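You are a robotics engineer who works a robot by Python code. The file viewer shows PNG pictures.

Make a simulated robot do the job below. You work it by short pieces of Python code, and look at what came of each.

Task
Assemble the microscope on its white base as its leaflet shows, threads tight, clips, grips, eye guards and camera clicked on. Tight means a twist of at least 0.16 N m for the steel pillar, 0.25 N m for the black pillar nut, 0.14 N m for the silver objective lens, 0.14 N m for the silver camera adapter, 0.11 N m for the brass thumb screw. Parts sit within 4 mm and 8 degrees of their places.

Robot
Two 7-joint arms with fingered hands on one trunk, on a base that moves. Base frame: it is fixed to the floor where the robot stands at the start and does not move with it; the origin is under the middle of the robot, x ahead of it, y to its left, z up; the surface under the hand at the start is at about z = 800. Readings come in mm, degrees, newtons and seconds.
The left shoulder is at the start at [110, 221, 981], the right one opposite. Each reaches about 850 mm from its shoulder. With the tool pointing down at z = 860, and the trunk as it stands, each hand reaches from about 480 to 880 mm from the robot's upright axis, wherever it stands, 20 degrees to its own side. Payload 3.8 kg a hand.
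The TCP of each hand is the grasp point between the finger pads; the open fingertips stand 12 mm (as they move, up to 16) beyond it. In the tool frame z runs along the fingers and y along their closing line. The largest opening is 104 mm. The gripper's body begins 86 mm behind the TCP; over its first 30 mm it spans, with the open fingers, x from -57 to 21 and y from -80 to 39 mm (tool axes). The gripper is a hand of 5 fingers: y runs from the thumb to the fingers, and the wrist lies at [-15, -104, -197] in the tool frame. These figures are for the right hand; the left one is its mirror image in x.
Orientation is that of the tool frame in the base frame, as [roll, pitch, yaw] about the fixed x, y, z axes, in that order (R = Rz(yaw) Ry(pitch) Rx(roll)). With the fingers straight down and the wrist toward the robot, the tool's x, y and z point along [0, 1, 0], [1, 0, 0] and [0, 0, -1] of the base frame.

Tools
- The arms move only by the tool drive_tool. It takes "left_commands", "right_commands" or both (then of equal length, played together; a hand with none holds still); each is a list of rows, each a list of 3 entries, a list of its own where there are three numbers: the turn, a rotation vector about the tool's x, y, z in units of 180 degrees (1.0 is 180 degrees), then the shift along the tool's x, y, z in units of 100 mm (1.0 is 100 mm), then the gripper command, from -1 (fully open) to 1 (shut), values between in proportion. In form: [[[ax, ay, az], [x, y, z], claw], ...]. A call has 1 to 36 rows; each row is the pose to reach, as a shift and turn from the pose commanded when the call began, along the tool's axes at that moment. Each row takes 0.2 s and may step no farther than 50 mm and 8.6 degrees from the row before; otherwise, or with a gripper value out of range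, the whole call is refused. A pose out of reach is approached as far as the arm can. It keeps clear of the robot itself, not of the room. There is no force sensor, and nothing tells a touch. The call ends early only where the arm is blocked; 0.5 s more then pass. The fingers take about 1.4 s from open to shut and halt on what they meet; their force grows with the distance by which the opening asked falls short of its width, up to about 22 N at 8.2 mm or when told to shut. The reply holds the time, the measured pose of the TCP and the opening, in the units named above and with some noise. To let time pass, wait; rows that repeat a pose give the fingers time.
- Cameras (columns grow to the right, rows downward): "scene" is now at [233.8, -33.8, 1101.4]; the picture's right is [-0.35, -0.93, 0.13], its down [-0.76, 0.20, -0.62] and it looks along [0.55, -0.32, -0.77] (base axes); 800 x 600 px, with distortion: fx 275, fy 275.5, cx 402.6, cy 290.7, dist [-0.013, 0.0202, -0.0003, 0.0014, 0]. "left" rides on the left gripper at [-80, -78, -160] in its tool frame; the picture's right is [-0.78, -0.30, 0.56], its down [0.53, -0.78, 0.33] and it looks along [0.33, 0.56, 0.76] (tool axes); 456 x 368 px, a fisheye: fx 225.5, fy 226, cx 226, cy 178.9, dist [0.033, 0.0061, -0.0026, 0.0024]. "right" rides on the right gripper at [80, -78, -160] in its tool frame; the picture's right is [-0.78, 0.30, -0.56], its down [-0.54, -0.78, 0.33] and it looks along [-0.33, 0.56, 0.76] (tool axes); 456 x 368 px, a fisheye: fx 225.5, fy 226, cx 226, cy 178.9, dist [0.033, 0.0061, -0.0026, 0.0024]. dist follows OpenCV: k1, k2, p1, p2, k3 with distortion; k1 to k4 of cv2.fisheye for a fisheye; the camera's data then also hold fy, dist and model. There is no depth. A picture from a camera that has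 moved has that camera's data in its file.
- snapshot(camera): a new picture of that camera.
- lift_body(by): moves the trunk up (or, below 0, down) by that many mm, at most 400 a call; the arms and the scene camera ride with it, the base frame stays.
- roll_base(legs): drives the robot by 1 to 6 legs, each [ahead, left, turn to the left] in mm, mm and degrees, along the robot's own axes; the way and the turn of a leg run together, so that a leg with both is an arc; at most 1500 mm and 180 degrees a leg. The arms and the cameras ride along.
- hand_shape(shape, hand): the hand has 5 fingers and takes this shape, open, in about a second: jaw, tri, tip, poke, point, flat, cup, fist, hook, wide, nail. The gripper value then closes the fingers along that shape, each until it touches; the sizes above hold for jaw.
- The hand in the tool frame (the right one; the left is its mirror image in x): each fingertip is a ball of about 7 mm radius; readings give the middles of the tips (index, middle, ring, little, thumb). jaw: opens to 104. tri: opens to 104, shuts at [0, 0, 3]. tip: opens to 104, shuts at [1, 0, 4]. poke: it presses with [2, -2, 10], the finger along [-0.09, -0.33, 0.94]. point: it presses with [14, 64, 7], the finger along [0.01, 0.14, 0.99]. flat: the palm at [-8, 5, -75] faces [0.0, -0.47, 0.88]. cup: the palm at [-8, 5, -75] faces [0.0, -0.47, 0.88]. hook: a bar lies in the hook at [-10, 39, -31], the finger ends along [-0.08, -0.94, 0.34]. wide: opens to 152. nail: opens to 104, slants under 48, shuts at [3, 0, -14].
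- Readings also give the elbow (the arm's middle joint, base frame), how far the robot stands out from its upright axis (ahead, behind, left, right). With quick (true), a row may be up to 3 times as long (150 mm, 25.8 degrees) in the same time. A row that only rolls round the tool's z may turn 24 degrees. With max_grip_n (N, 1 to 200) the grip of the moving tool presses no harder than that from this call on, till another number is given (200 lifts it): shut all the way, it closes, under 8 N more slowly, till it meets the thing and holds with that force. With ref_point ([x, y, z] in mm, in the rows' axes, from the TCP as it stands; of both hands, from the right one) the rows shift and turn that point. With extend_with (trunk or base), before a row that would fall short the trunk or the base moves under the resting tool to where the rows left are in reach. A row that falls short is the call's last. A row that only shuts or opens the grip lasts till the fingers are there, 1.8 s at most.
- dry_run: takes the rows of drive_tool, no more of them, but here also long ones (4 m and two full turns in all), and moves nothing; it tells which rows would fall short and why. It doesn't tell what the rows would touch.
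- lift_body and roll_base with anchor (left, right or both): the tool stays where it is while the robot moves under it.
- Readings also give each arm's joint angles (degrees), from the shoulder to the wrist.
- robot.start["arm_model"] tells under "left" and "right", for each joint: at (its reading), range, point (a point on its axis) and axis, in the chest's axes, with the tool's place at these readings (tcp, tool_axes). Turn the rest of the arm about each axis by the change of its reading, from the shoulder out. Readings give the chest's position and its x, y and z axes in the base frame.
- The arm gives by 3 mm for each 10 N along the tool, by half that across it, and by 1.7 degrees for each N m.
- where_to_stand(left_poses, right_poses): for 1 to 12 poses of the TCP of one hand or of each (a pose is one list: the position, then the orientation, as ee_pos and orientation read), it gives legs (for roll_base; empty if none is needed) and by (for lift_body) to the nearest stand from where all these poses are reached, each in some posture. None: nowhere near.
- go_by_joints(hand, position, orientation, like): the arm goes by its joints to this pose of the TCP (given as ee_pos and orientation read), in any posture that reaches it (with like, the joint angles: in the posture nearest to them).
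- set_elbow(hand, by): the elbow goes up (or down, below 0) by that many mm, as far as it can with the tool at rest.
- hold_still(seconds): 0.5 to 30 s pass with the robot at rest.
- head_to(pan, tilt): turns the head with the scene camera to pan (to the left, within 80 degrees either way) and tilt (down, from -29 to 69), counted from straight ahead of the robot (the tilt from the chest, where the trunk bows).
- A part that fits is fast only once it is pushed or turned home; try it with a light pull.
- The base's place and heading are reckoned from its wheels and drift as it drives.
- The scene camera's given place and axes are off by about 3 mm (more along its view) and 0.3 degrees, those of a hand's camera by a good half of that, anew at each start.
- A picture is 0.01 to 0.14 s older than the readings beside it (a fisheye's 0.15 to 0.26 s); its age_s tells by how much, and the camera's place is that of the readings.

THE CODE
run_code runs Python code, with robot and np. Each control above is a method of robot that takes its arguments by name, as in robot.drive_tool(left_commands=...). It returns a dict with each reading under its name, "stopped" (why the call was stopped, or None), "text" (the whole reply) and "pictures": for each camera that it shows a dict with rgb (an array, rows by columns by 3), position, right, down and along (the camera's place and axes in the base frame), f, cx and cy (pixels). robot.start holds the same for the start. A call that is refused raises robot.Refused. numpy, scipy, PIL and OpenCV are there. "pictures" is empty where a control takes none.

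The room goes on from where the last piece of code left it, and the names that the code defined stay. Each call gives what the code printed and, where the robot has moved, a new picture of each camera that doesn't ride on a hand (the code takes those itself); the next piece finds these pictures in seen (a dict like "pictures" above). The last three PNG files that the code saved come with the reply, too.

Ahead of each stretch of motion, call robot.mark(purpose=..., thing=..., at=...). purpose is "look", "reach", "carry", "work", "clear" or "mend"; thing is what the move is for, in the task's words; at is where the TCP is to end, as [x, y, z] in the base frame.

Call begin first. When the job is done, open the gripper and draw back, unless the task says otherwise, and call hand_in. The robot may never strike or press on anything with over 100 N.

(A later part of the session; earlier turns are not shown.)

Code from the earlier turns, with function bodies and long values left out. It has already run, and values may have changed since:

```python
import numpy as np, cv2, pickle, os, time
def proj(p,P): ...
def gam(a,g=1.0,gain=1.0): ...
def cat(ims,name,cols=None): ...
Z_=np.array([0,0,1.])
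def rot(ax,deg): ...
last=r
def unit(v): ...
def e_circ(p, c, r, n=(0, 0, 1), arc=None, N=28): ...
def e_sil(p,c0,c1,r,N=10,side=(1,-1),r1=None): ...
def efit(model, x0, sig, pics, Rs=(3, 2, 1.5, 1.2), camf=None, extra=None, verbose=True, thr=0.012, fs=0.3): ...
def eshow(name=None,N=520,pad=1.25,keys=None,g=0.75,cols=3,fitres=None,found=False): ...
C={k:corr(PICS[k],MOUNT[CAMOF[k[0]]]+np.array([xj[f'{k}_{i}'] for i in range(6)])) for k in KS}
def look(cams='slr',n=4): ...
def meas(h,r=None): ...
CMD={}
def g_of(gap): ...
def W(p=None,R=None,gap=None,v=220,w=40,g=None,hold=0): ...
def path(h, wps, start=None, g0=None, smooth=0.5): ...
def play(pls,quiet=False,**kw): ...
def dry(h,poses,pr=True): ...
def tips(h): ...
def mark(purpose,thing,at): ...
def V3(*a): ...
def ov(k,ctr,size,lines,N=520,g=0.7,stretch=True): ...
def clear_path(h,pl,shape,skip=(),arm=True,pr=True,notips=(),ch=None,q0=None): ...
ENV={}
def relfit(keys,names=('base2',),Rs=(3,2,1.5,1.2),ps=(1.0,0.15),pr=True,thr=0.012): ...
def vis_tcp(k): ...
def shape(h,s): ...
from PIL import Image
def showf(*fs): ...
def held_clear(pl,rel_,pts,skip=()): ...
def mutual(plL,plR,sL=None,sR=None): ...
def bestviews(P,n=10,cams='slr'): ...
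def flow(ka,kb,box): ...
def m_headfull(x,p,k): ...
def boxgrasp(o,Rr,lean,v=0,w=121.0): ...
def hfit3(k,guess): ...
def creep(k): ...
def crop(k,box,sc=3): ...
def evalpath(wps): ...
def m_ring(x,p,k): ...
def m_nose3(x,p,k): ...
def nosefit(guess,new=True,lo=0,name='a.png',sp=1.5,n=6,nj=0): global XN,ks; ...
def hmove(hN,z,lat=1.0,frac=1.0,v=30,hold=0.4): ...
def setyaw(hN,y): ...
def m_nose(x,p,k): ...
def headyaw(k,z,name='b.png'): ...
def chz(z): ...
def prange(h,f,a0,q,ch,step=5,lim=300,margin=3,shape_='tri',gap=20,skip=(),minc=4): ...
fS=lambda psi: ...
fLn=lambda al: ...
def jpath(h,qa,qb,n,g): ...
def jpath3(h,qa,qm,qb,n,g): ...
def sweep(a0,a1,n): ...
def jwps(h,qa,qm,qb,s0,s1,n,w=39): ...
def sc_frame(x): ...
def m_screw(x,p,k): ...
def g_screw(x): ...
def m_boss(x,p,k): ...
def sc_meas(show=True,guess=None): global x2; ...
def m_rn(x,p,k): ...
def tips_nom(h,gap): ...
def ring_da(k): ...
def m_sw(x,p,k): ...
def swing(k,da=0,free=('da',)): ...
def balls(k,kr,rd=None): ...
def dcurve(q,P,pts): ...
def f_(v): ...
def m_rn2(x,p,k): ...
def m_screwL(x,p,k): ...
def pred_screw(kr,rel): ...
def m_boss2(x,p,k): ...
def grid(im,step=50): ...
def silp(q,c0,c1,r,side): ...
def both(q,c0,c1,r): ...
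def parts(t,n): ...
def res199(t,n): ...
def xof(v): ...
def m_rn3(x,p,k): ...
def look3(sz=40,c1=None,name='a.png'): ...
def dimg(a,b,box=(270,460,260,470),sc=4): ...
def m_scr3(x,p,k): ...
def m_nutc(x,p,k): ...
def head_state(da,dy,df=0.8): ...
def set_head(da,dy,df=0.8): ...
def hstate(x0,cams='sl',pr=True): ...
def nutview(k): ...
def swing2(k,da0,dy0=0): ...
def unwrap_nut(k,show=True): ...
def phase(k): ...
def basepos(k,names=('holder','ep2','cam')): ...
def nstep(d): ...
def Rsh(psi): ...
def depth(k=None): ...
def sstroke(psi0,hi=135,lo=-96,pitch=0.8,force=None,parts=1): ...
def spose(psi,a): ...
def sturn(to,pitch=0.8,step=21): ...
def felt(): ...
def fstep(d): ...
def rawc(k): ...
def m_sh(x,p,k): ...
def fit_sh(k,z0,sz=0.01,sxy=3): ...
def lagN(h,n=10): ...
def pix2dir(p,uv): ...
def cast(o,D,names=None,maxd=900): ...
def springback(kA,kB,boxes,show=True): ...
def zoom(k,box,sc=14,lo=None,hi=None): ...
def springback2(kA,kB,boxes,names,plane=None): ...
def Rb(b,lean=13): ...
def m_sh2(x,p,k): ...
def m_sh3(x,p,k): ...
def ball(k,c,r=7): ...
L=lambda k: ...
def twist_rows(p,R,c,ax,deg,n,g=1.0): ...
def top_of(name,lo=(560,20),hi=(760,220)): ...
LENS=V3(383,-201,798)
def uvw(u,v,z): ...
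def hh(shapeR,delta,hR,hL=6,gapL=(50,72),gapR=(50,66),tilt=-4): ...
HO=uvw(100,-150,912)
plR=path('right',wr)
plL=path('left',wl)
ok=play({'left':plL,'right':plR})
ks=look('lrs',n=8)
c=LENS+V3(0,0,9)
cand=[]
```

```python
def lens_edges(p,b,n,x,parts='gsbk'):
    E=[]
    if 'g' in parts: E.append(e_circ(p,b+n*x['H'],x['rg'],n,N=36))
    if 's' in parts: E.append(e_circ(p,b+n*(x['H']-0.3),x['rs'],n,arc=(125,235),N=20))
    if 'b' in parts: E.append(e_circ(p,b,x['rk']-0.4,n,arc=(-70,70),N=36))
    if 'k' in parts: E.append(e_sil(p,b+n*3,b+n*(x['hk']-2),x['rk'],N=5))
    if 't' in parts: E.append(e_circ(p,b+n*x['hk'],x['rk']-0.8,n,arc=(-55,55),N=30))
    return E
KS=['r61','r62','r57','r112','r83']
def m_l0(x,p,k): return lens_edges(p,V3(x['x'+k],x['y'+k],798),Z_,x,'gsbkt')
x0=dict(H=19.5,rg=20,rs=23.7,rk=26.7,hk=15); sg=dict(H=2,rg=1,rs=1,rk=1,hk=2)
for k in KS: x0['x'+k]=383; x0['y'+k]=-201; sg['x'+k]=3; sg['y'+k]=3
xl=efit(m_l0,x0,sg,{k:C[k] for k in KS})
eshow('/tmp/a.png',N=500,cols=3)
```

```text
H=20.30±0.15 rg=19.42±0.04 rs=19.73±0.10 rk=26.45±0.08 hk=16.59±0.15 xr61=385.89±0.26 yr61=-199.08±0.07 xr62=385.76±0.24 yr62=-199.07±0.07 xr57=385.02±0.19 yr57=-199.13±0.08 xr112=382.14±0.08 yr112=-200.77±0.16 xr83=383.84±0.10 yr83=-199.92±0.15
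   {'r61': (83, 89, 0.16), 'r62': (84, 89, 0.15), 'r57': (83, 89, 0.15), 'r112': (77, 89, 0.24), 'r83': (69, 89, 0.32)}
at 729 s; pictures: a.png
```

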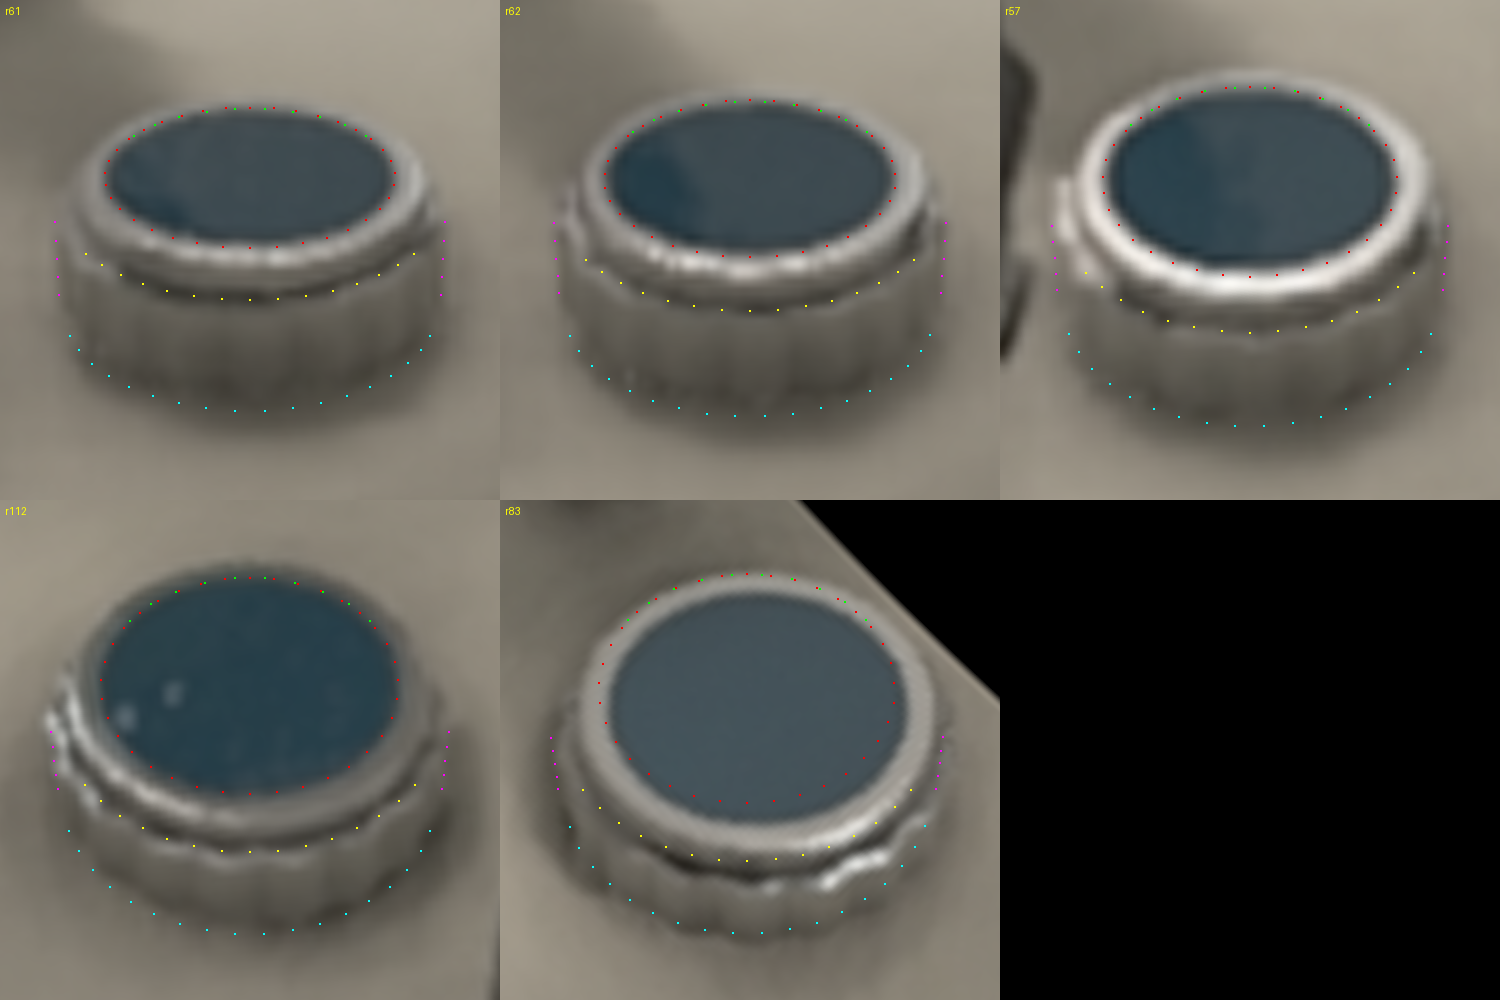

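```python
LP=dict(H=19.8,rg=19.42,rs=23.3,rk=26.4,hk=15.5)
relfit(['r285'],names=('base2','sleeve','lampR')); relfit(['s285'],names=('base2','holder','cam','lampR')); relfit(['l285'],names=('base2','lampL','lampR','sleeve'))
def m_l1(x,p,k): return lens_edges(p,V3(x['x'],x['y'],x['z']),Z_,LP,'g')
x=efit(m_l1,dict(x=383,y=-201,z=798),dict(x=3,y=3,z=0.7),{'r285':C['r285']})
eshow('/tmp/a.png',pad=1.8)
pv,Rv=vis_tcp('r285'); print(pv,CMD['right'][0],meas('right')[0]); LENS=V3(x['x'],x['y'],798)
print(Rv.T@(V3(x['x'],x['y'],x['z'])-pv), Rv[:,2])
pvl,Rvl=vis_tcp('l285'); print(pvl-CMD['left'][0])
```

```text
r285 [-0.01 -0.18 -0.79 -0.04  0.03  0.11] n 179 / 199 med 0.13
s285 [ 0.62  0.26  0.07  0.05 -0.05  0.05] n 193 / 271 med 0.16
l285 [ 1.08  0.72 -2.63 -0.22 -0.02  0.02] n 168 / 258 med 0.19
x=380.57±0.30 y=-199.51±0.11 z=799.04±0.49
   {'r285': (36, 36, 0.15)}
[ 379.55 -199.23  853.44] [ 383. -201.  852.] [ 381.55 -199.94  852.79]
[-1.04  0.43 54.4 ] [-0. -0. -1.]
[-1.82  2.47 -1.42]
at 729 s; pictures: a.png
```

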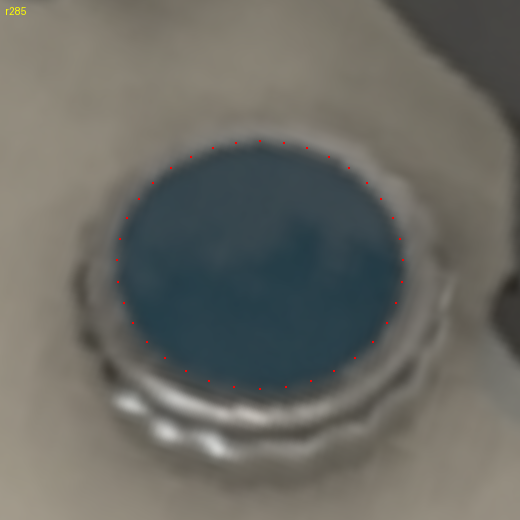

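```python
print(tips('right')[[0,4]])
p,R=CMD['right']
pg=p+R@V3(-1.2,0.4,38.6)
pl=path('right',[W(pg,R,gap=66,v=70,hold=0.2)])
clear_path('right',pl,'tip')
play({'right':pl+[(pg,R,1.0),(pg,R,1.0)]},max_grip_n=9)
print(tips('right')[[0,4]])
ks=look('lr',n=6); print(ks)
x=efit(m_l1,dict(x=LENS[0],y=LENS[1],z=798.5),dict(x=3,y=3,z=0.7),{ks[1]:C[ks[1]]})
pv,Rv=vis_tcp(ks[1]); print(Rv.T@(V3(x['x'],x['y'],x['z'])-pv))
cat([eshow(None,pad=2.2,N=600)[0],ov(ks[0],LENS+V3(0,0,12),110,[],N=600)],'/tmp/j.png')
```

```text
[[ -0.1  42.3   4.4]
 [  0.  -44.    3.3]]
right clear [(2.9, 'desk', 'tipI', 5), (6.4, 'lens', 'tipI', 5), (11.9, 'ep2', 'little', 5), (26.6, 'holder', 'tipI', 5), (67.8, 'ep1', 'index', 5)] ik 0.0 rows 7
r t 733.0 p [ 382.35 -200.53  813.69] z [-0.002, -0.003, -1.0] yaw 57.8 err [-1.88  0.76  0.29] [-0.17  0.11 -0.19] gap 47.2 q [58, 48, -110, 81, 126, -36, -99] elb [109, -274, 1252]
[[  0.2  29.3   3.8]
 [ -0.3 -33.8   2.6]]
['l286', 'r286']
x=378.62±0.44 y=-199.41±0.24 z=798.54±0.65
   {'r286': (20, 36, 0.35)}
[ 3.12 -1.25 16.2 ]
at 733 s; pictures: scene, j.png
```

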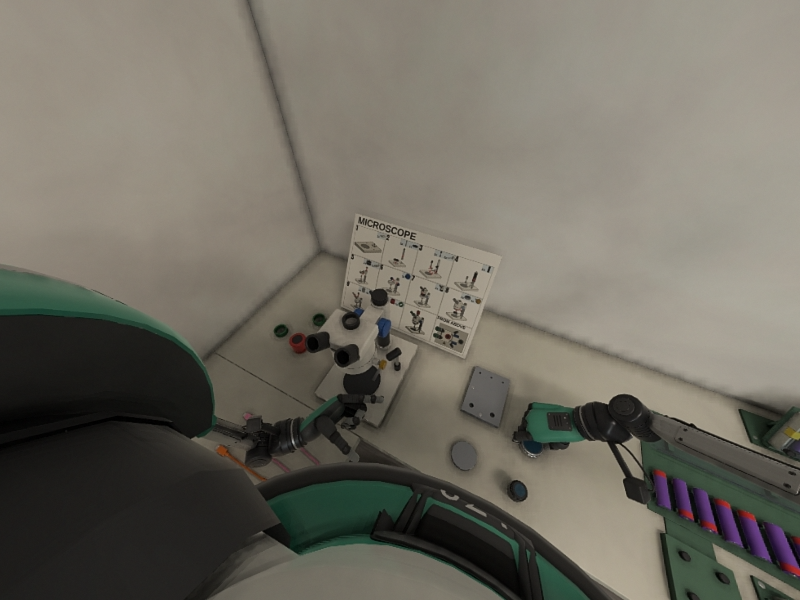

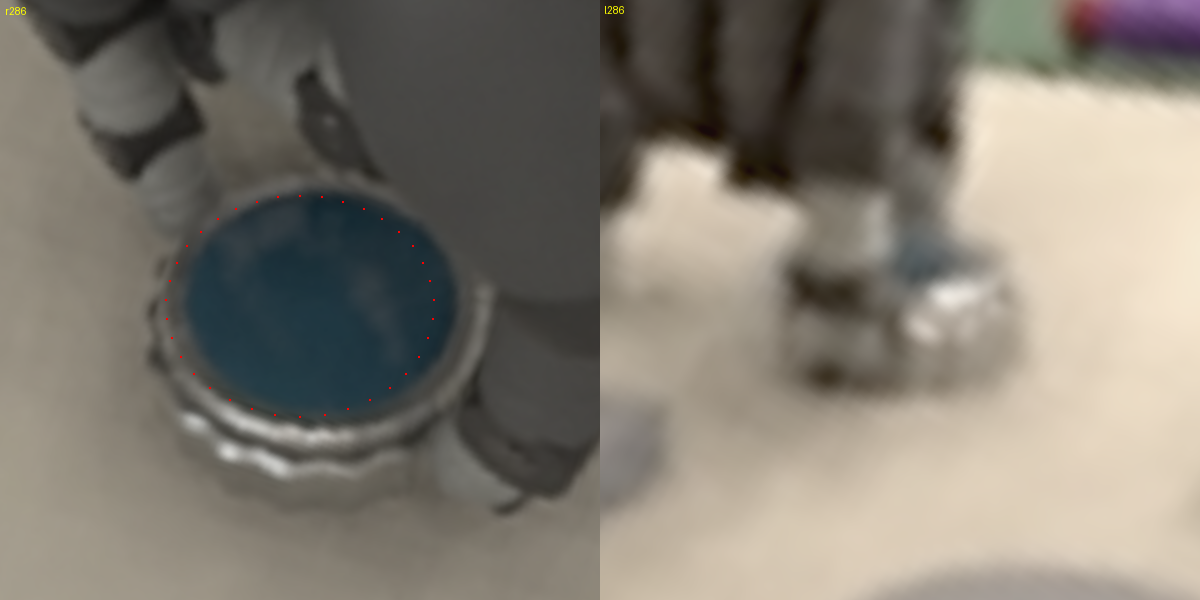

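```python
def lens_pose(x):
    b0,n0=x['F']
    e1=unit(np.cross(n0,V3(0.3,0.9,0.1))); e2=np.cross(n0,e1)
    n=unit(n0+np.radians(x['a'])*e1+np.radians(x['b'])*e2)
    c=b0+n0*10+V3(x['dx'],x['dy'],x['dz'])
    return c-n*10,n
def m_l2(x,p,k):
    b,n=lens_pose(x); return lens_edges(p,b,n,LP,x.get('parts',{}).get(k[0],'g'))
def fit_lens(keys,b0,n0=Z_,sp=(3,3,1),st_=1.5,parts=None,Rs=(4,3,2,1.5,1.2),verbose=True):
    x=efit(m_l2,dict(F=(np.array(b0,float),np.array(n0,float)),dx=0,dy=0,dz=0,a=0,b=0,parts=parts or {}),dict(dx=sp[0],dy=sp[1],dz=sp[2],a=st_,b=st_),{k:C[k] for k in keys},Rs=Rs,verbose=verbose)
    return lens_pose(x)
b,n=fit_lens(['r286'],pv+Rv@V3(0,-2.3,15.8))
print(Rv.T@(b-pv),Rv.T@n)
eshow('/tmp/a.png',pad=2)
```

```text
dx=-2.52±0.54 dy=-0.73±0.17 dz=2.06±0.66 a=5.11±0.83 b=2.50±1.04
   {'r286': (32, 36, 0.29)}
[ 0.99 -3.64 13.7 ] [ 0.08 -0.07 -0.99]
at 733 s; pictures: a.png
```

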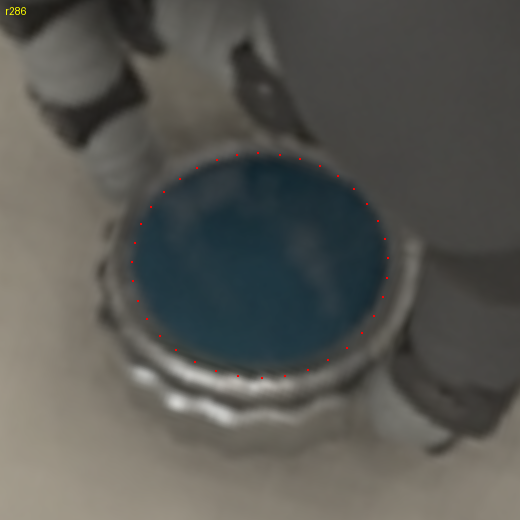

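```python
p,R=CMD['right']
relR=V3(0,-2.5,15.8)
pH=V3(HO[0],HO[1],HO[2]-6)-R@relR
wr=[W(p+Z_*55,R,v=110),W(V3(*(0.45*p+0.55*pH)[:2],pH[2]),R),W(pH,R,v=160,hold=0.3)]
pl=path('right',wr)
del ENV['lens']
clear_path('right',[(a,b,g_of(48)) for a,b,c in pl],'tip'); dry('right',pl); mutual([(CMD['left'][0],CMD['left'][1],-1)],[(a,b,g_of(48)) for a,b,c in pl])
def lens_pts(b,Rl):
    t=np.radians(np.arange(0,360,15)); c=np.stack([np.cos(t),np.sin(t),0*t],1)
    return np.vstack([c*26.5,c*26.5+[0,0,15.5],c*23.3+[0,0,20]])@Rl.T+b
held_clear(pl[1:],(relR,np.diag([1.,-1,-1])),lens_pts)
```

```text
right clear [(8.0, 'desk', 'tipI', 0), (14.1, 'ep2', 'little', 0), (33.3, 'holder', 'index', 0), (57.1, 'tscrew', 'little', 13), (62.9, 'head', 'palm', 13)] ik 0.1 rows 15
right dry: every row is in reach
mutual (44.1, 13, (np.int64(10), np.int64(52)))
held [(15.4, 'desk', 0), (25.6, 'ep2', 0), (47.3, 'holder', 0), (48.9, 'ep1', 3)]
at 733 s; pictures: scene
```

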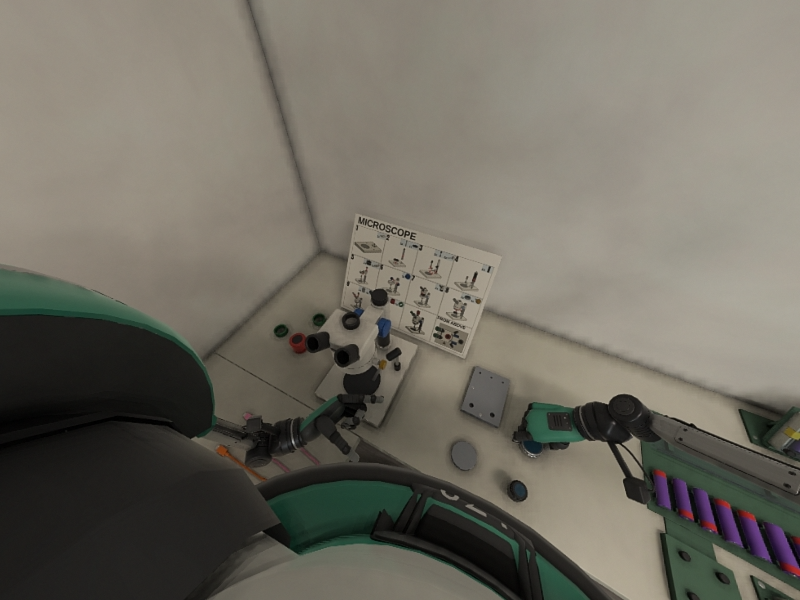

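```python
mark('carry','silver objective lens',pH)
play({'right':pl}); print(tips('right')[[0,4]])
ks=look('lrs',n=8); print(ks)
pv,Rv=vis_tcp(ks[1]); bL=pv+Rv@relR
cat([ov(k,bL+Z_*10,130,[e[0] for e in lens_edges(C[k],bL,Z_,LP,'gb')],N=600) for k in ks],'/tmp/k.png',3)
```

```text
r t 736.2 p [481.2   90.9  923.39] z [-0.001, 0.002, -1.0] yaw 57.9 err [-0.44  0.91  1.59] [ 0.14  0.03 -0.09] gap 46.4 q [69, 20, -116, 109, 58, -31, 0] elb [259, -244, 1260]
[[  0.2  29.3   3.8]
 [ -0.5 -32.8   3.6]]
['l287', 'r287', 's287']
at 736 s; pictures: scene, k.png
```

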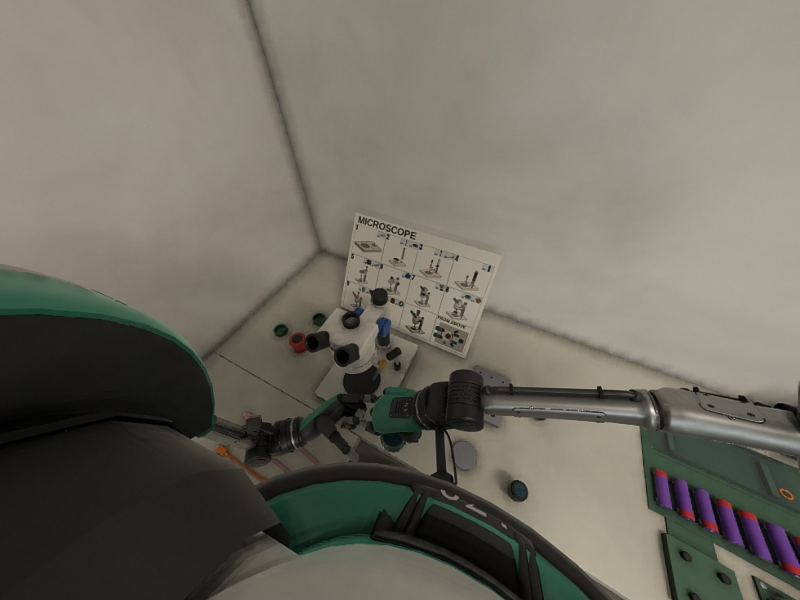

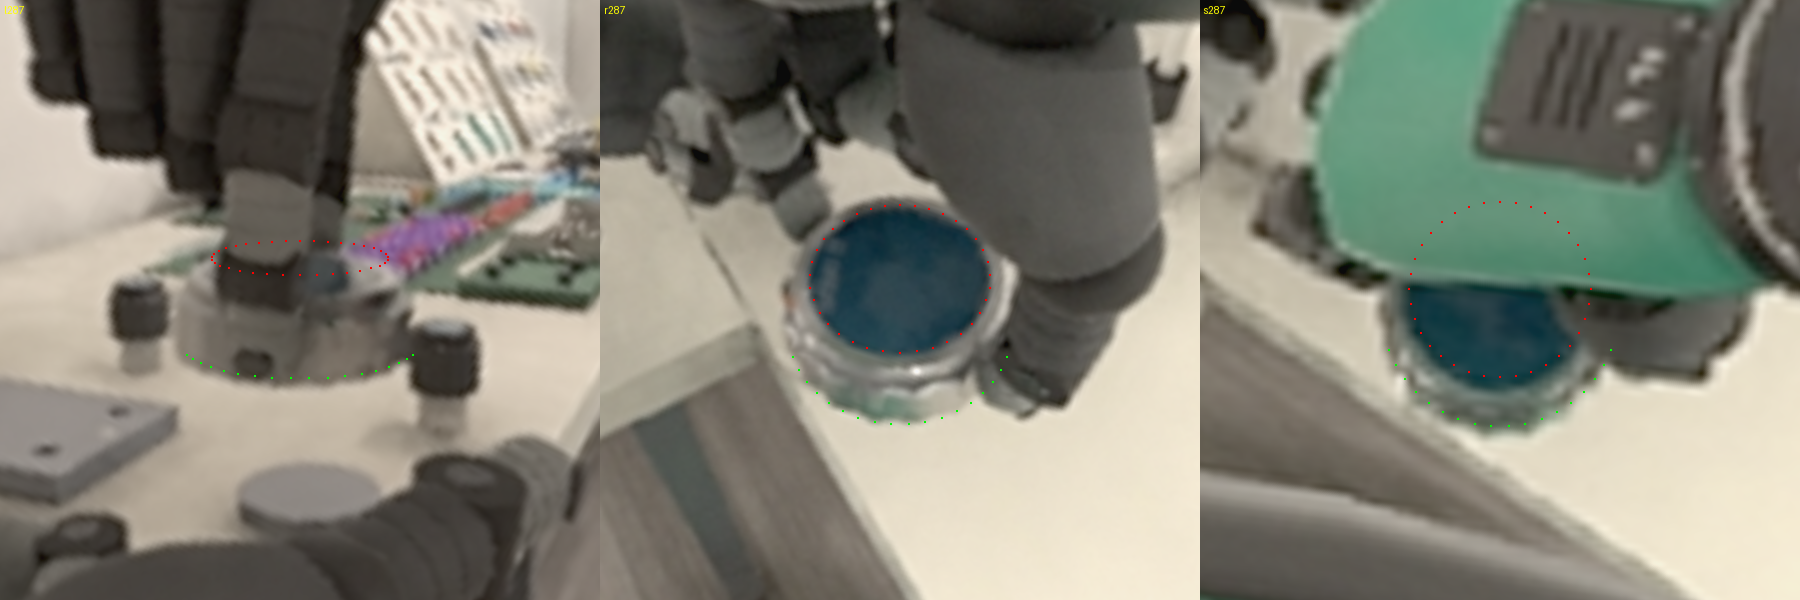

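```python
relfit(['l287'],names=('base2','lampL','lampR','sleeve','ep2','holder'),ps=(2,0.2))
cat([Image.fromarray(gam(C[k]['rgb'],0.7)).resize((912,736),Image.BICUBIC) for k in ks[:2]],'/tmp/b.png')
cat([ov('l287',bL+Z_*10,75,[],N=800,g=0.9),ov('r287',bL+Z_*10,75,[],N=800,g=0.9)],'/tmp/a.png')
```

```text
l287 [ 1.16  0.61 -2.99 -0.2  -0.   -0.05] n 267 / 379 med 0.2
at 736 s; pictures: b.png, a.png
```

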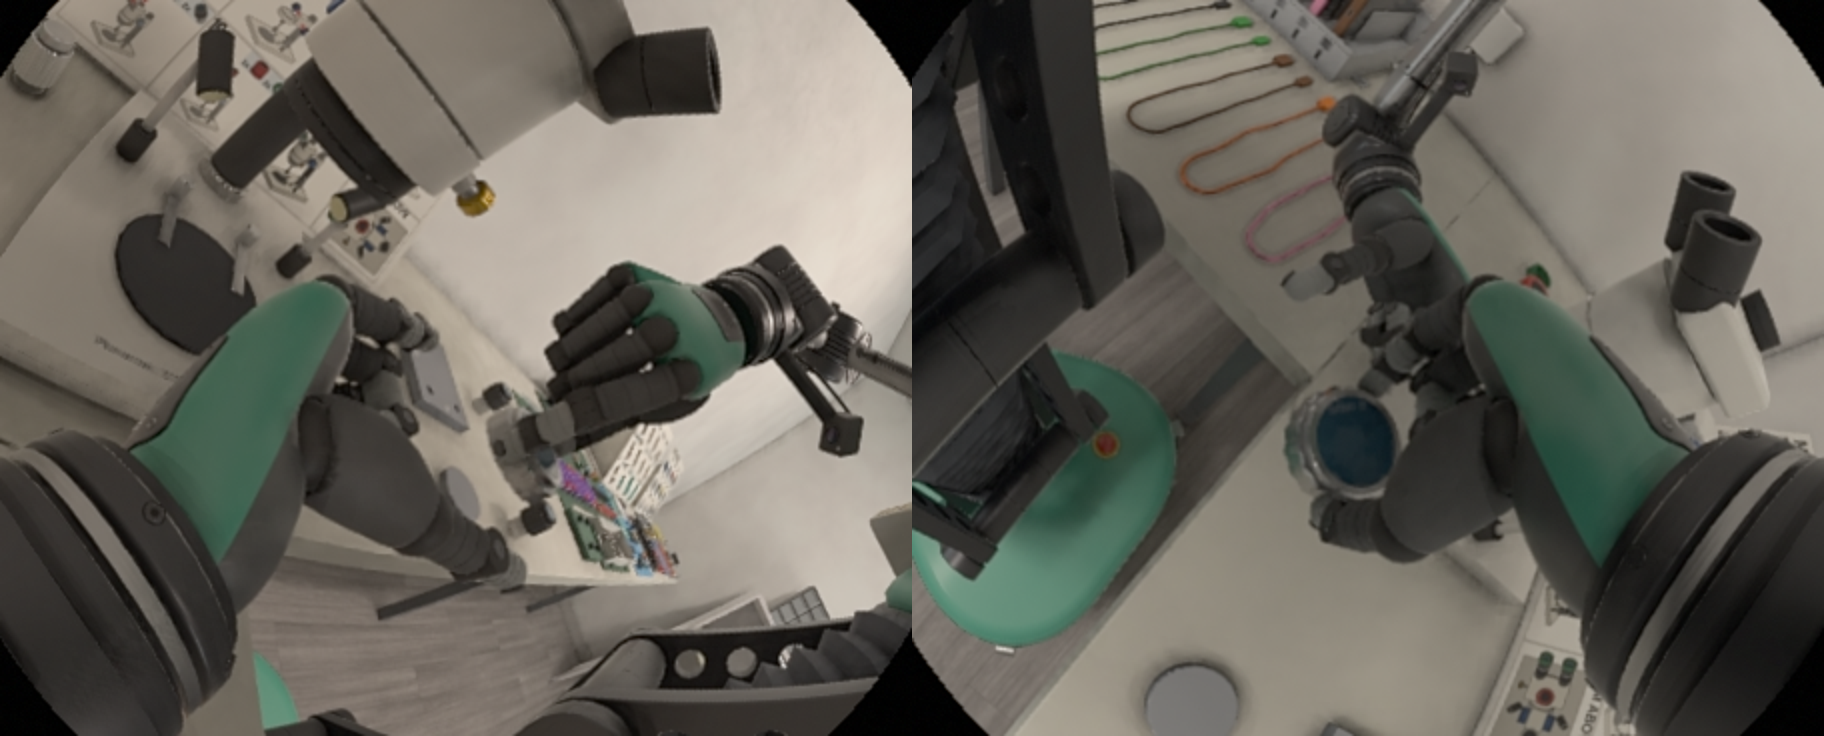

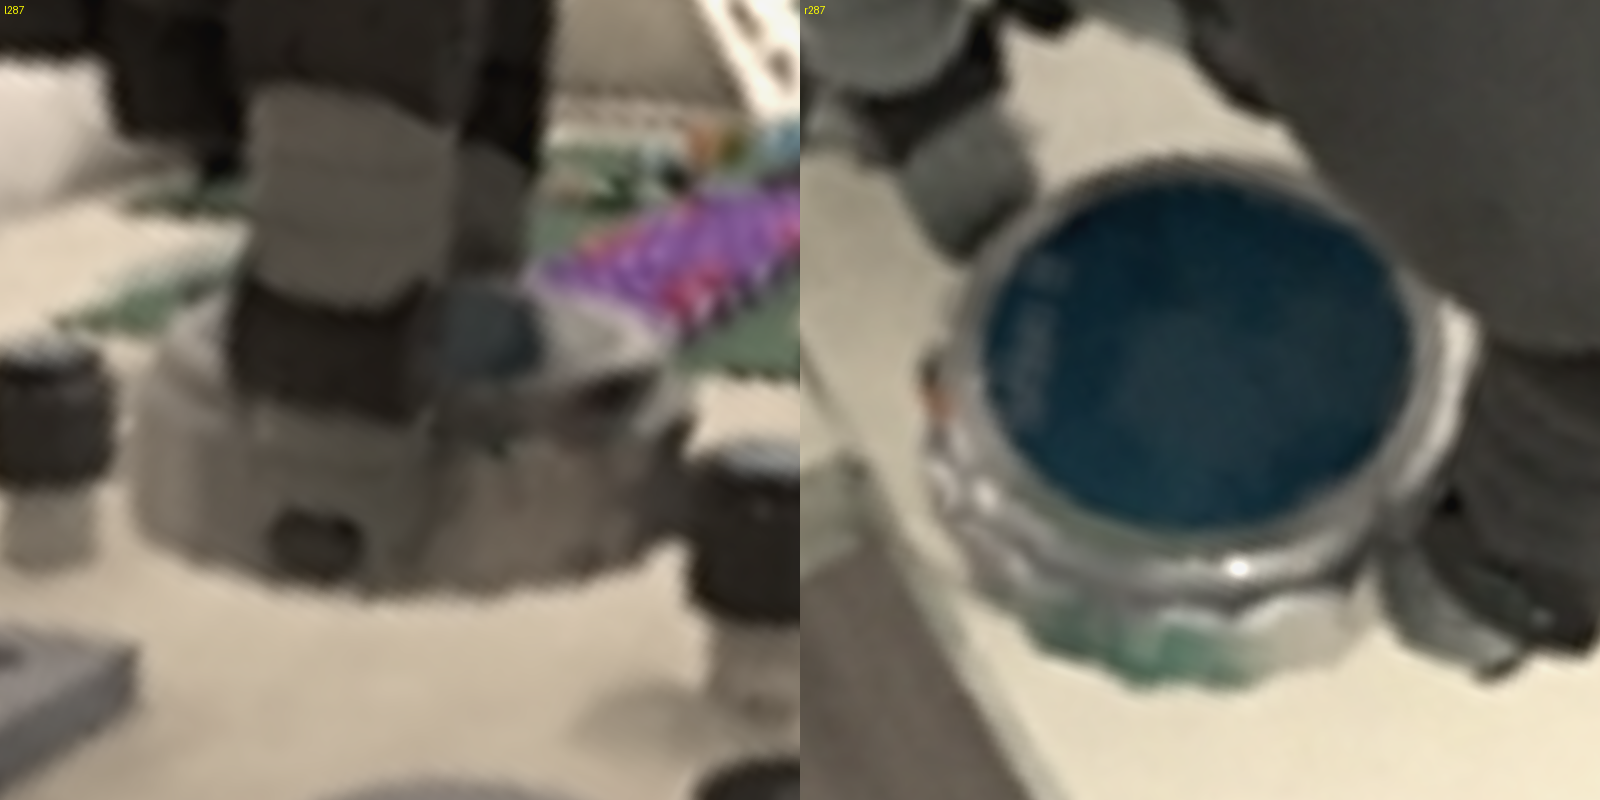

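```python
def m_l3(x,p,k):
    b,n=lens_pose(x)
    if k[0]=='r':
        b=b+V3(x['ox'],x['oy'],x['oz']); return [e_circ(p,b+n*LP['H'],LP['rg'],n,N=40),e_circ(p,b,26.0,n,arc=(-50,25),N=20)]
    return [e_circ(p,b,26.0,n,arc=x.get('ab',(-65,60)),N=44),e_sil(p,b+n*3,b+n*13,26.2,N=5,side=x.get('sd',(-1,))),e_circ(p,b+n*19.5,23.0,n,arc=x.get('at',(100,140)),N=10)]
x=efit(m_l3,dict(F=(bL-Z_*1,Z_),dx=0,dy=0,dz=0,a=0,b=0,ox=0,oy=0,oz=0),dict(dx=3,dy=3,dz=3,a=3,b=3,ox=1.2,oy=1.2,oz=1.2),{k:C[k] for k in ks[:2]},Rs=(3,2,1.5,1.2))
eshow('/tmp/a.png',pad=1.6,N=700)
b,n=lens_pose(x); pvl,Rvl=vis_tcp('l287'); print(b,n,'in left',Rvl.T@(b-pvl),Rvl.T@n); print('in right',Rv.T@(b+V3(x['ox'],x['oy'],x['oz'])-pv),Rv.T@n)
print(pvl-CMD['left'][0],pv-CMD['right'][0]); print(tips('left'))
```

```text
dx=0.64±0.31 dy=0.35±0.79 dz=0.31±0.24 a=2.74±0.32 b=-0.77±0.43 ox=-0.34±0.38 oy=-0.37±0.76 oz=-0.02±0.49
   {'l287': (32, 32, 0.11), 'r287': (49, 50, 0.2)}
[481.28  89.82 908.63] [-0.04  0.03  1.  ] in left [ 2.21  2.77 57.09] [-1.   -0.05  0.08]
in right [-0.76 -2.38 16.5 ] [ 0.05  0.   -1.  ]
[-1.75  2.73 -1.08] [-0.11  1.88  3.31]
[[ -0.3  57.6   2.5]
 [  9.1  -2.8 -47.2]
 [ 24.5  -6.6 -55.3]
 [ 36.8  -7.6 -61.6]
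 [  0.2 -59.5   2.1]]
at 736 s; pictures: a.png
```

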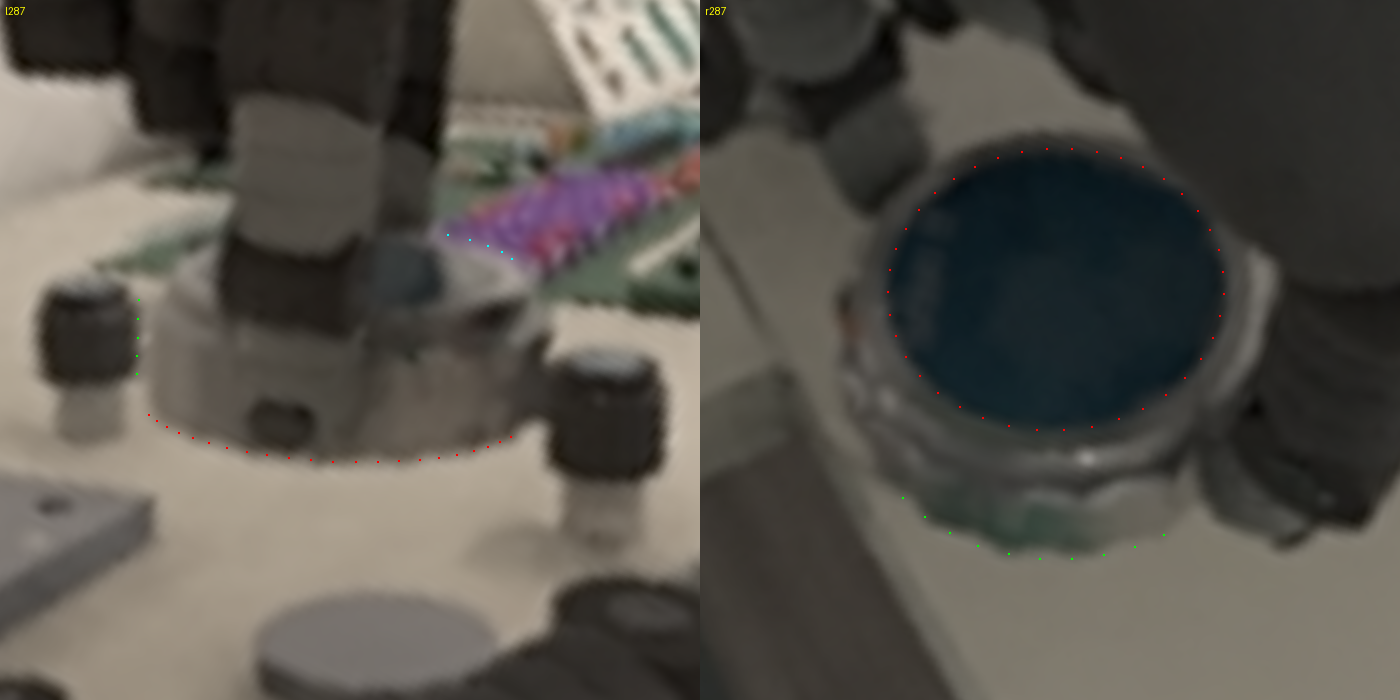

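```python
pL,RL=CMD['left']
RL2=RL@rot(Z_,2.8)
tgt=pL+RL@V3(-4.3,2.0,57.6)
pL2=tgt-RL2@V3(0,-2.0,3.3)
pl=path('left',[W(pL2-RL2[:,2]*25,RL2,gap=76,v=90),W(pL2,RL2,gap=72,v=60,hold=0.4)])
mutual(pl,[(CMD['right'][0],CMD['right'][1],g_of(47))])
mark('reach','silver objective lens',pL2)
play({'left':pl},max_grip_n=9); print(tips('left')[[0,4]],tips('right')[[0,4]])
ks=look('lrs',n=8); print(ks)
cat([ov(k,b+Z_*10,130,[],N=600) for k in ks],'/tmp/l.png',3)
```

```text
mutual (3.7, 8, (np.int64(30), np.int64(10)))
l t 738.4 p [485.11  88.62 916.79] z [-0.667, -0.742, 0.069] yaw -41.8 err [-1.18  0.09  0.7 ] [0.09 0.03 0.01] gap 73.0 q [13, 53, -93, 83, 45, 66, 78] elb [600, 438, 1177]
[[ -0.6  43.2   4.1]
 [  0.3 -43.2   2.5]] [[  0.2  29.3   3.8]
 [ -0.7 -32.4   4.3]]
['l288', 'r288', 's288']
at 738 s; pictures: scene, l.png
```

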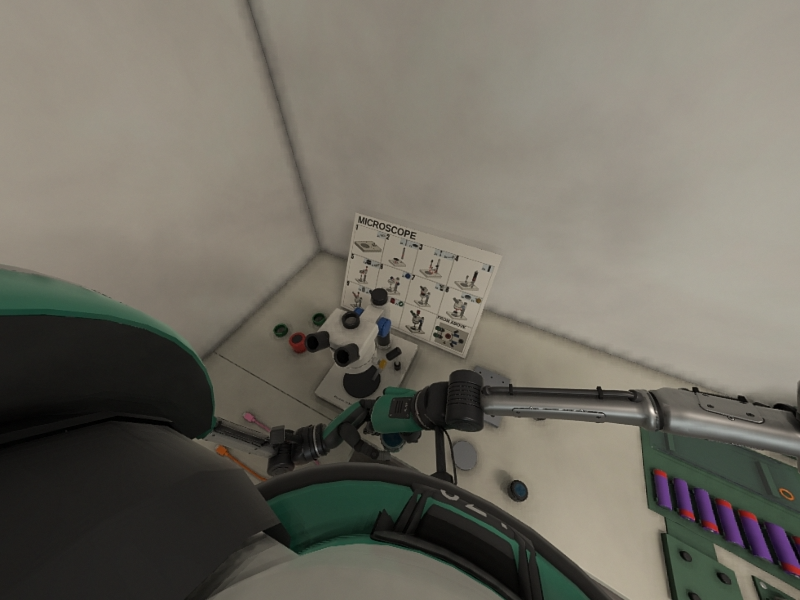

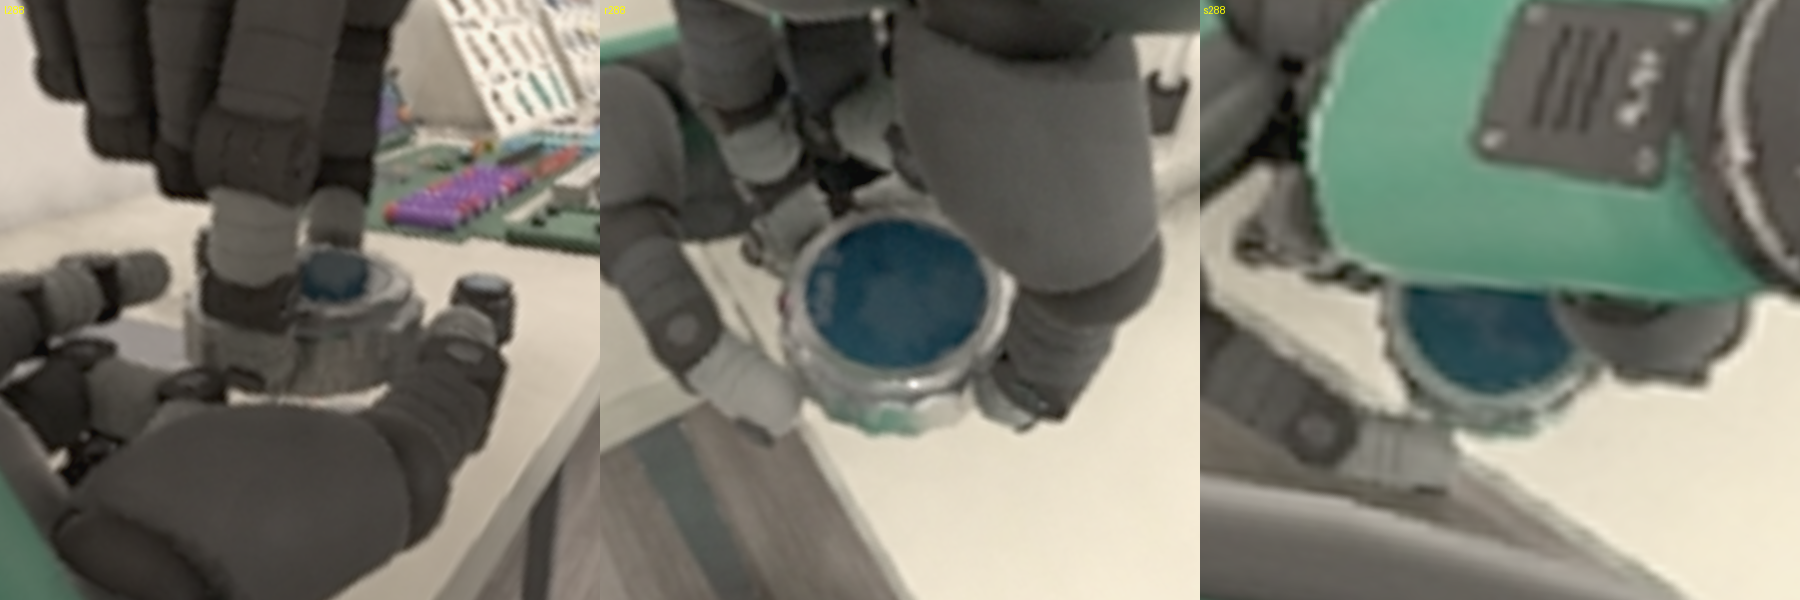

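```python
print(flow('r287','r288',(205,200,240,235)))
relfit(['l288'],names=('base2','lampL','lampR','sleeve','ep2','holder'),ps=(2,0.2))
x=efit(m_l3,dict(F=(b,n),dx=0,dy=0,dz=0,a=0,b=0,ox=0,oy=0,oz=0,ab=(-15,40),at=(95,140)),dict(dx=3,dy=3,dz=3,a=3,b=3,ox=1.2,oy=1.2,oz=1.2),{k:C[k] for k in ks[:2]},Rs=(3,2,1.5,1.2))
b2,n2=lens_pose(x); pvl,Rvl=vis_tcp('l288'); pv,Rv=vis_tcp('r288')
print(b2,n2,'in left',Rvl.T@(b2-pvl),Rvl.T@n2); print('in right',Rv.T@(b2+V3(x['ox'],x['oy'],x['oz'])-pv),Rv.T@n2)
T=tips('left')[[0,4]]@Rvl.T+pvl
print('ball heights',(T-b2)@n2)
cat([ov(k,b2+Z_*10,120,[e[0] for e in m_l3(x,C[k],k)]+[ball(k,T[0]),ball(k,T[1])],N=800) for k in ks[:2]],'/tmp/a.png')
```

```text
[-1.05  1.04]
l288 [ 1.92  1.1  -0.8  -0.04 -0.17 -0.12] n 184 / 379 med 0.19
dx=-1.55±0.18 dy=-0.39±0.64 dz=-1.42±0.25 a=-0.16±0.40 b=0.61±0.52 ox=-0.73±0.31 oy=0.21±0.60 oz=0.10±0.48
   {'l288': (31, 32, 0.15), 'r288': (49, 50, 0.17)}
[479.74  89.54 907.2 ] [-0.04  0.02  1.  ] in left [ 8.84 -2.99  3.64] [-1.    0.01  0.08]
in right [-0.81 -2.11 16.74] [ 0.04 -0.01 -1.  ]
ball heights [9.69 8.21]
at 738 s; pictures: a.png
```

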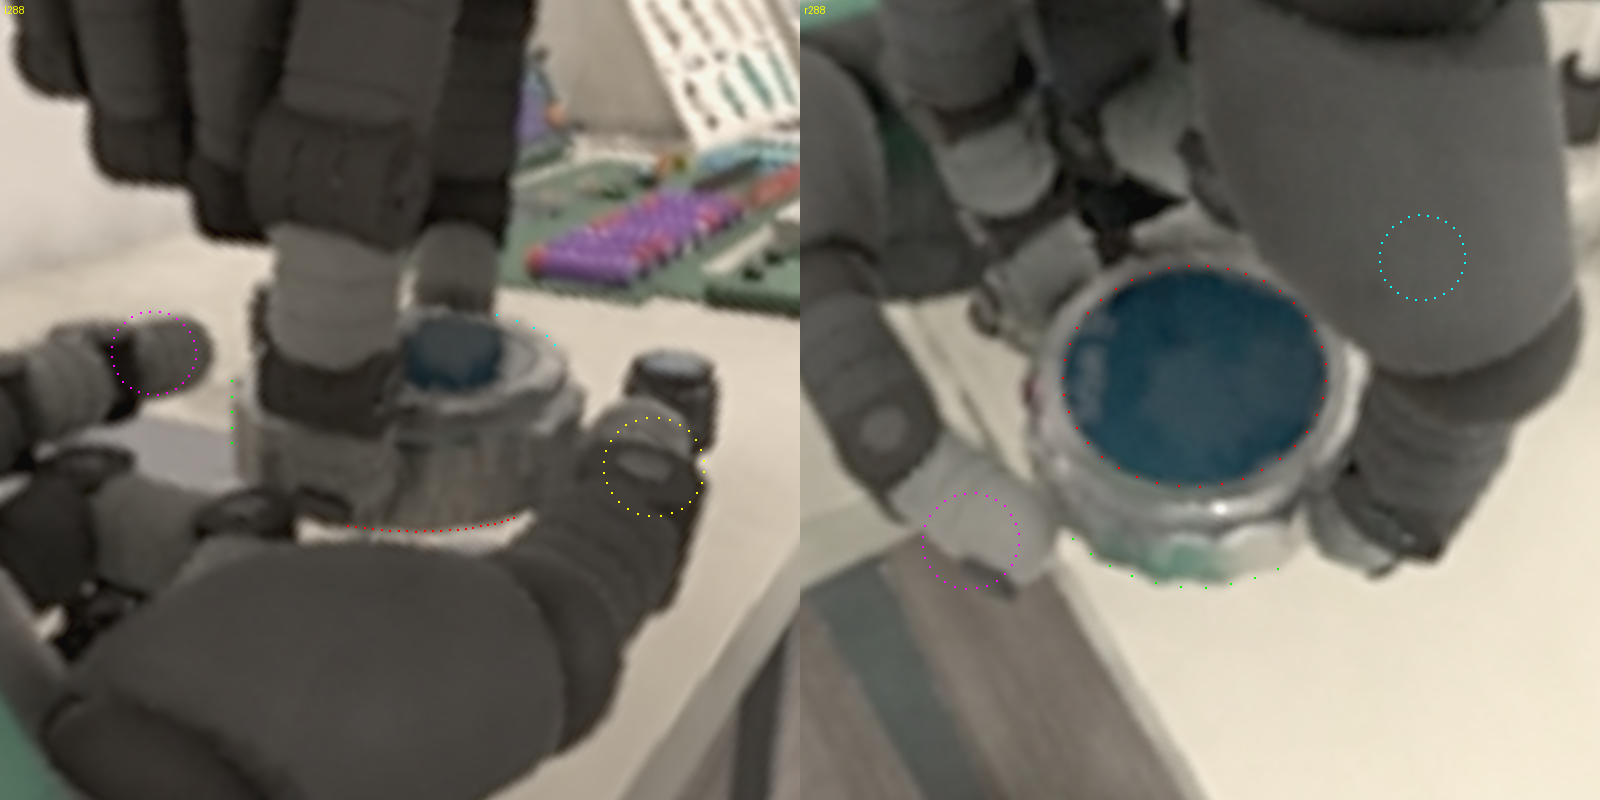

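```python
pL,RL=CMD['left']
pL3=pL+RL@V3(2.3,-0.6,0.3)
play({'left':[(pL3,RL,g_of(72)),(pL3,RL,g_of(72)),(pL3,RL,1.0)]},max_grip_n=9); print(tips('left')[[0,4]],tips('right')[[0,4]],last['right_finger_gap'])
ks=look('lr',n=8); print(ks)
cat([ov(k,b2+Z_*10,120,[],N=800) for k in ks],'/tmp/m.png',2)
```

```text
l t 740.9 p [484.72  87.51 915.19] z [-0.667, -0.741, 0.071] yaw -41.8 err [-0.91 -1.    1.4 ] [-0.01  0.1   0.  ] gap 47.8 q [13, 53, -93, 82, 45, 66, 78] elb [600, 436, 1174]
[[  1.   26.2   4.3]
 [  0.3 -36.7   2.4]] [[  0.3  30.2   4. ]
 [ -0.1 -33.5   2.5]] 46.4
['l289', 'r289']
at 741 s; pictures: scene, m.png
```

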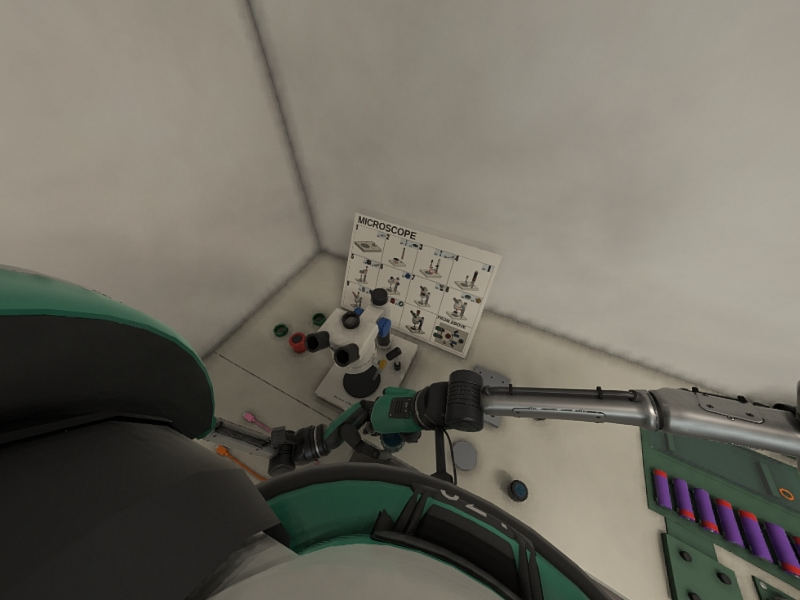

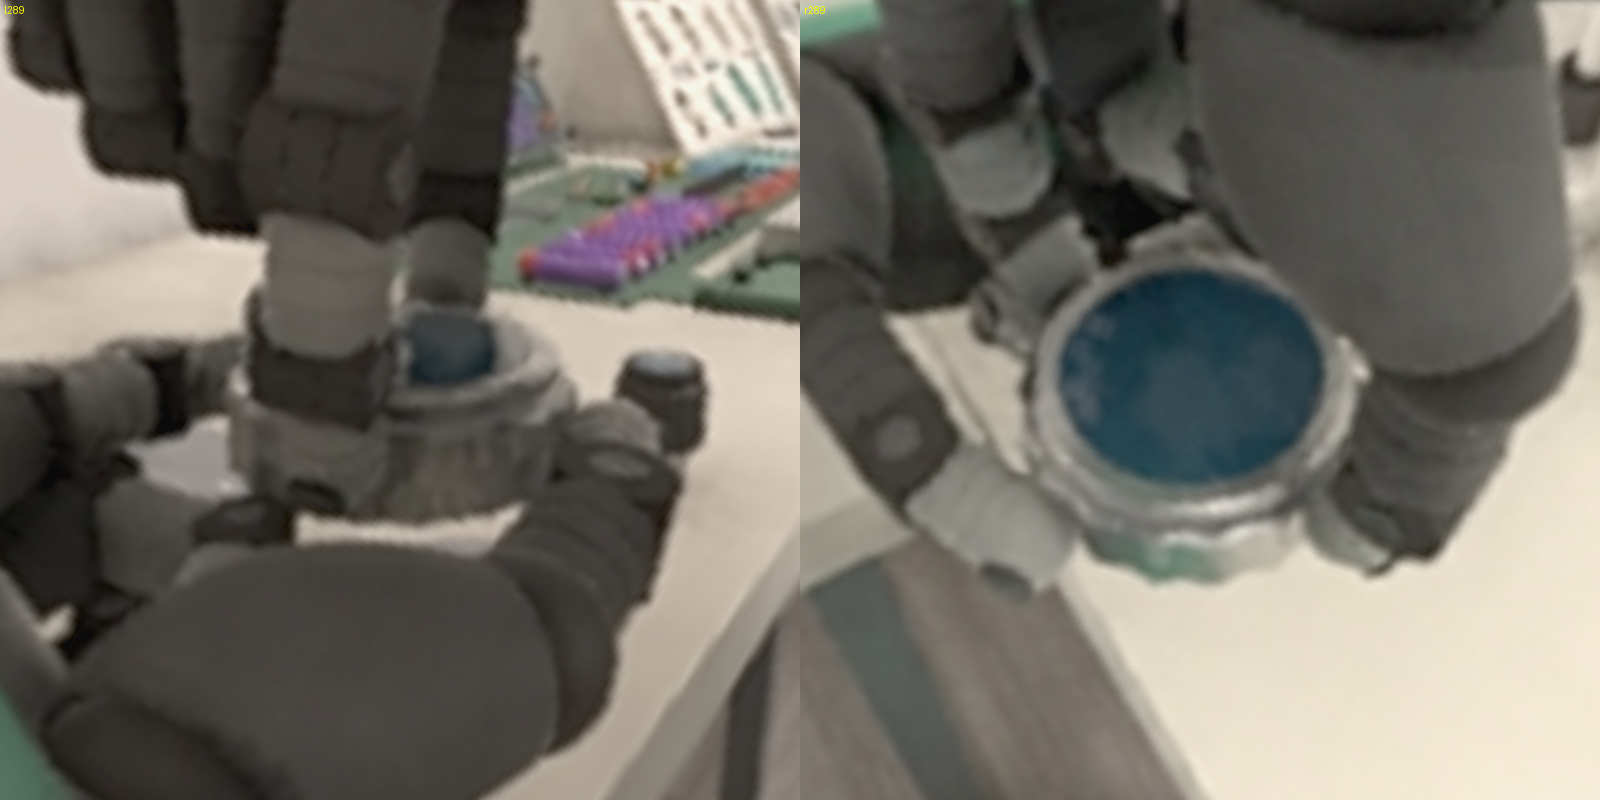

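```python
p,R=CMD['right']
pl=[(p,R,g_of(59))]+path('right',[W(p+Z_*32,R,gap=59,v=90,hold=0.2)],g0=g_of(59),smooth=0.3)
mutual([(CMD['left'][0],CMD['left'][1],g_of(47))],pl)
mark('clear','silver objective lens',p+Z_*32)
play({'right':pl}); print(tips('left')[[0,4]],last['left_finger_gap'])
ks=look('lrs',n=8); print(ks)
cat([ov(k,b2+Z_*10,120,[],N=600) for k in ks],'/tmp/n.png',3)
```

```text
mutual (3.7, 0, (np.int64(30), np.int64(10)))
r t 743.2 p [481.    90.   954.79] z [0.0, 0.004, -1.0] yaw 57.9 err [-0.64  0.01  0.99] [ 0.22 -0.02 -0.1 ] gap 60.3 q [73, 21, -115, 114, 60, -33, 1] elb [256, -252, 1278]
[[  0.2  24.6   3.3]
 [ -0.1 -38.7   3.5]] 47.2
['l290', 'r290', 's290']
at 743 s; pictures: scene, n.png
```

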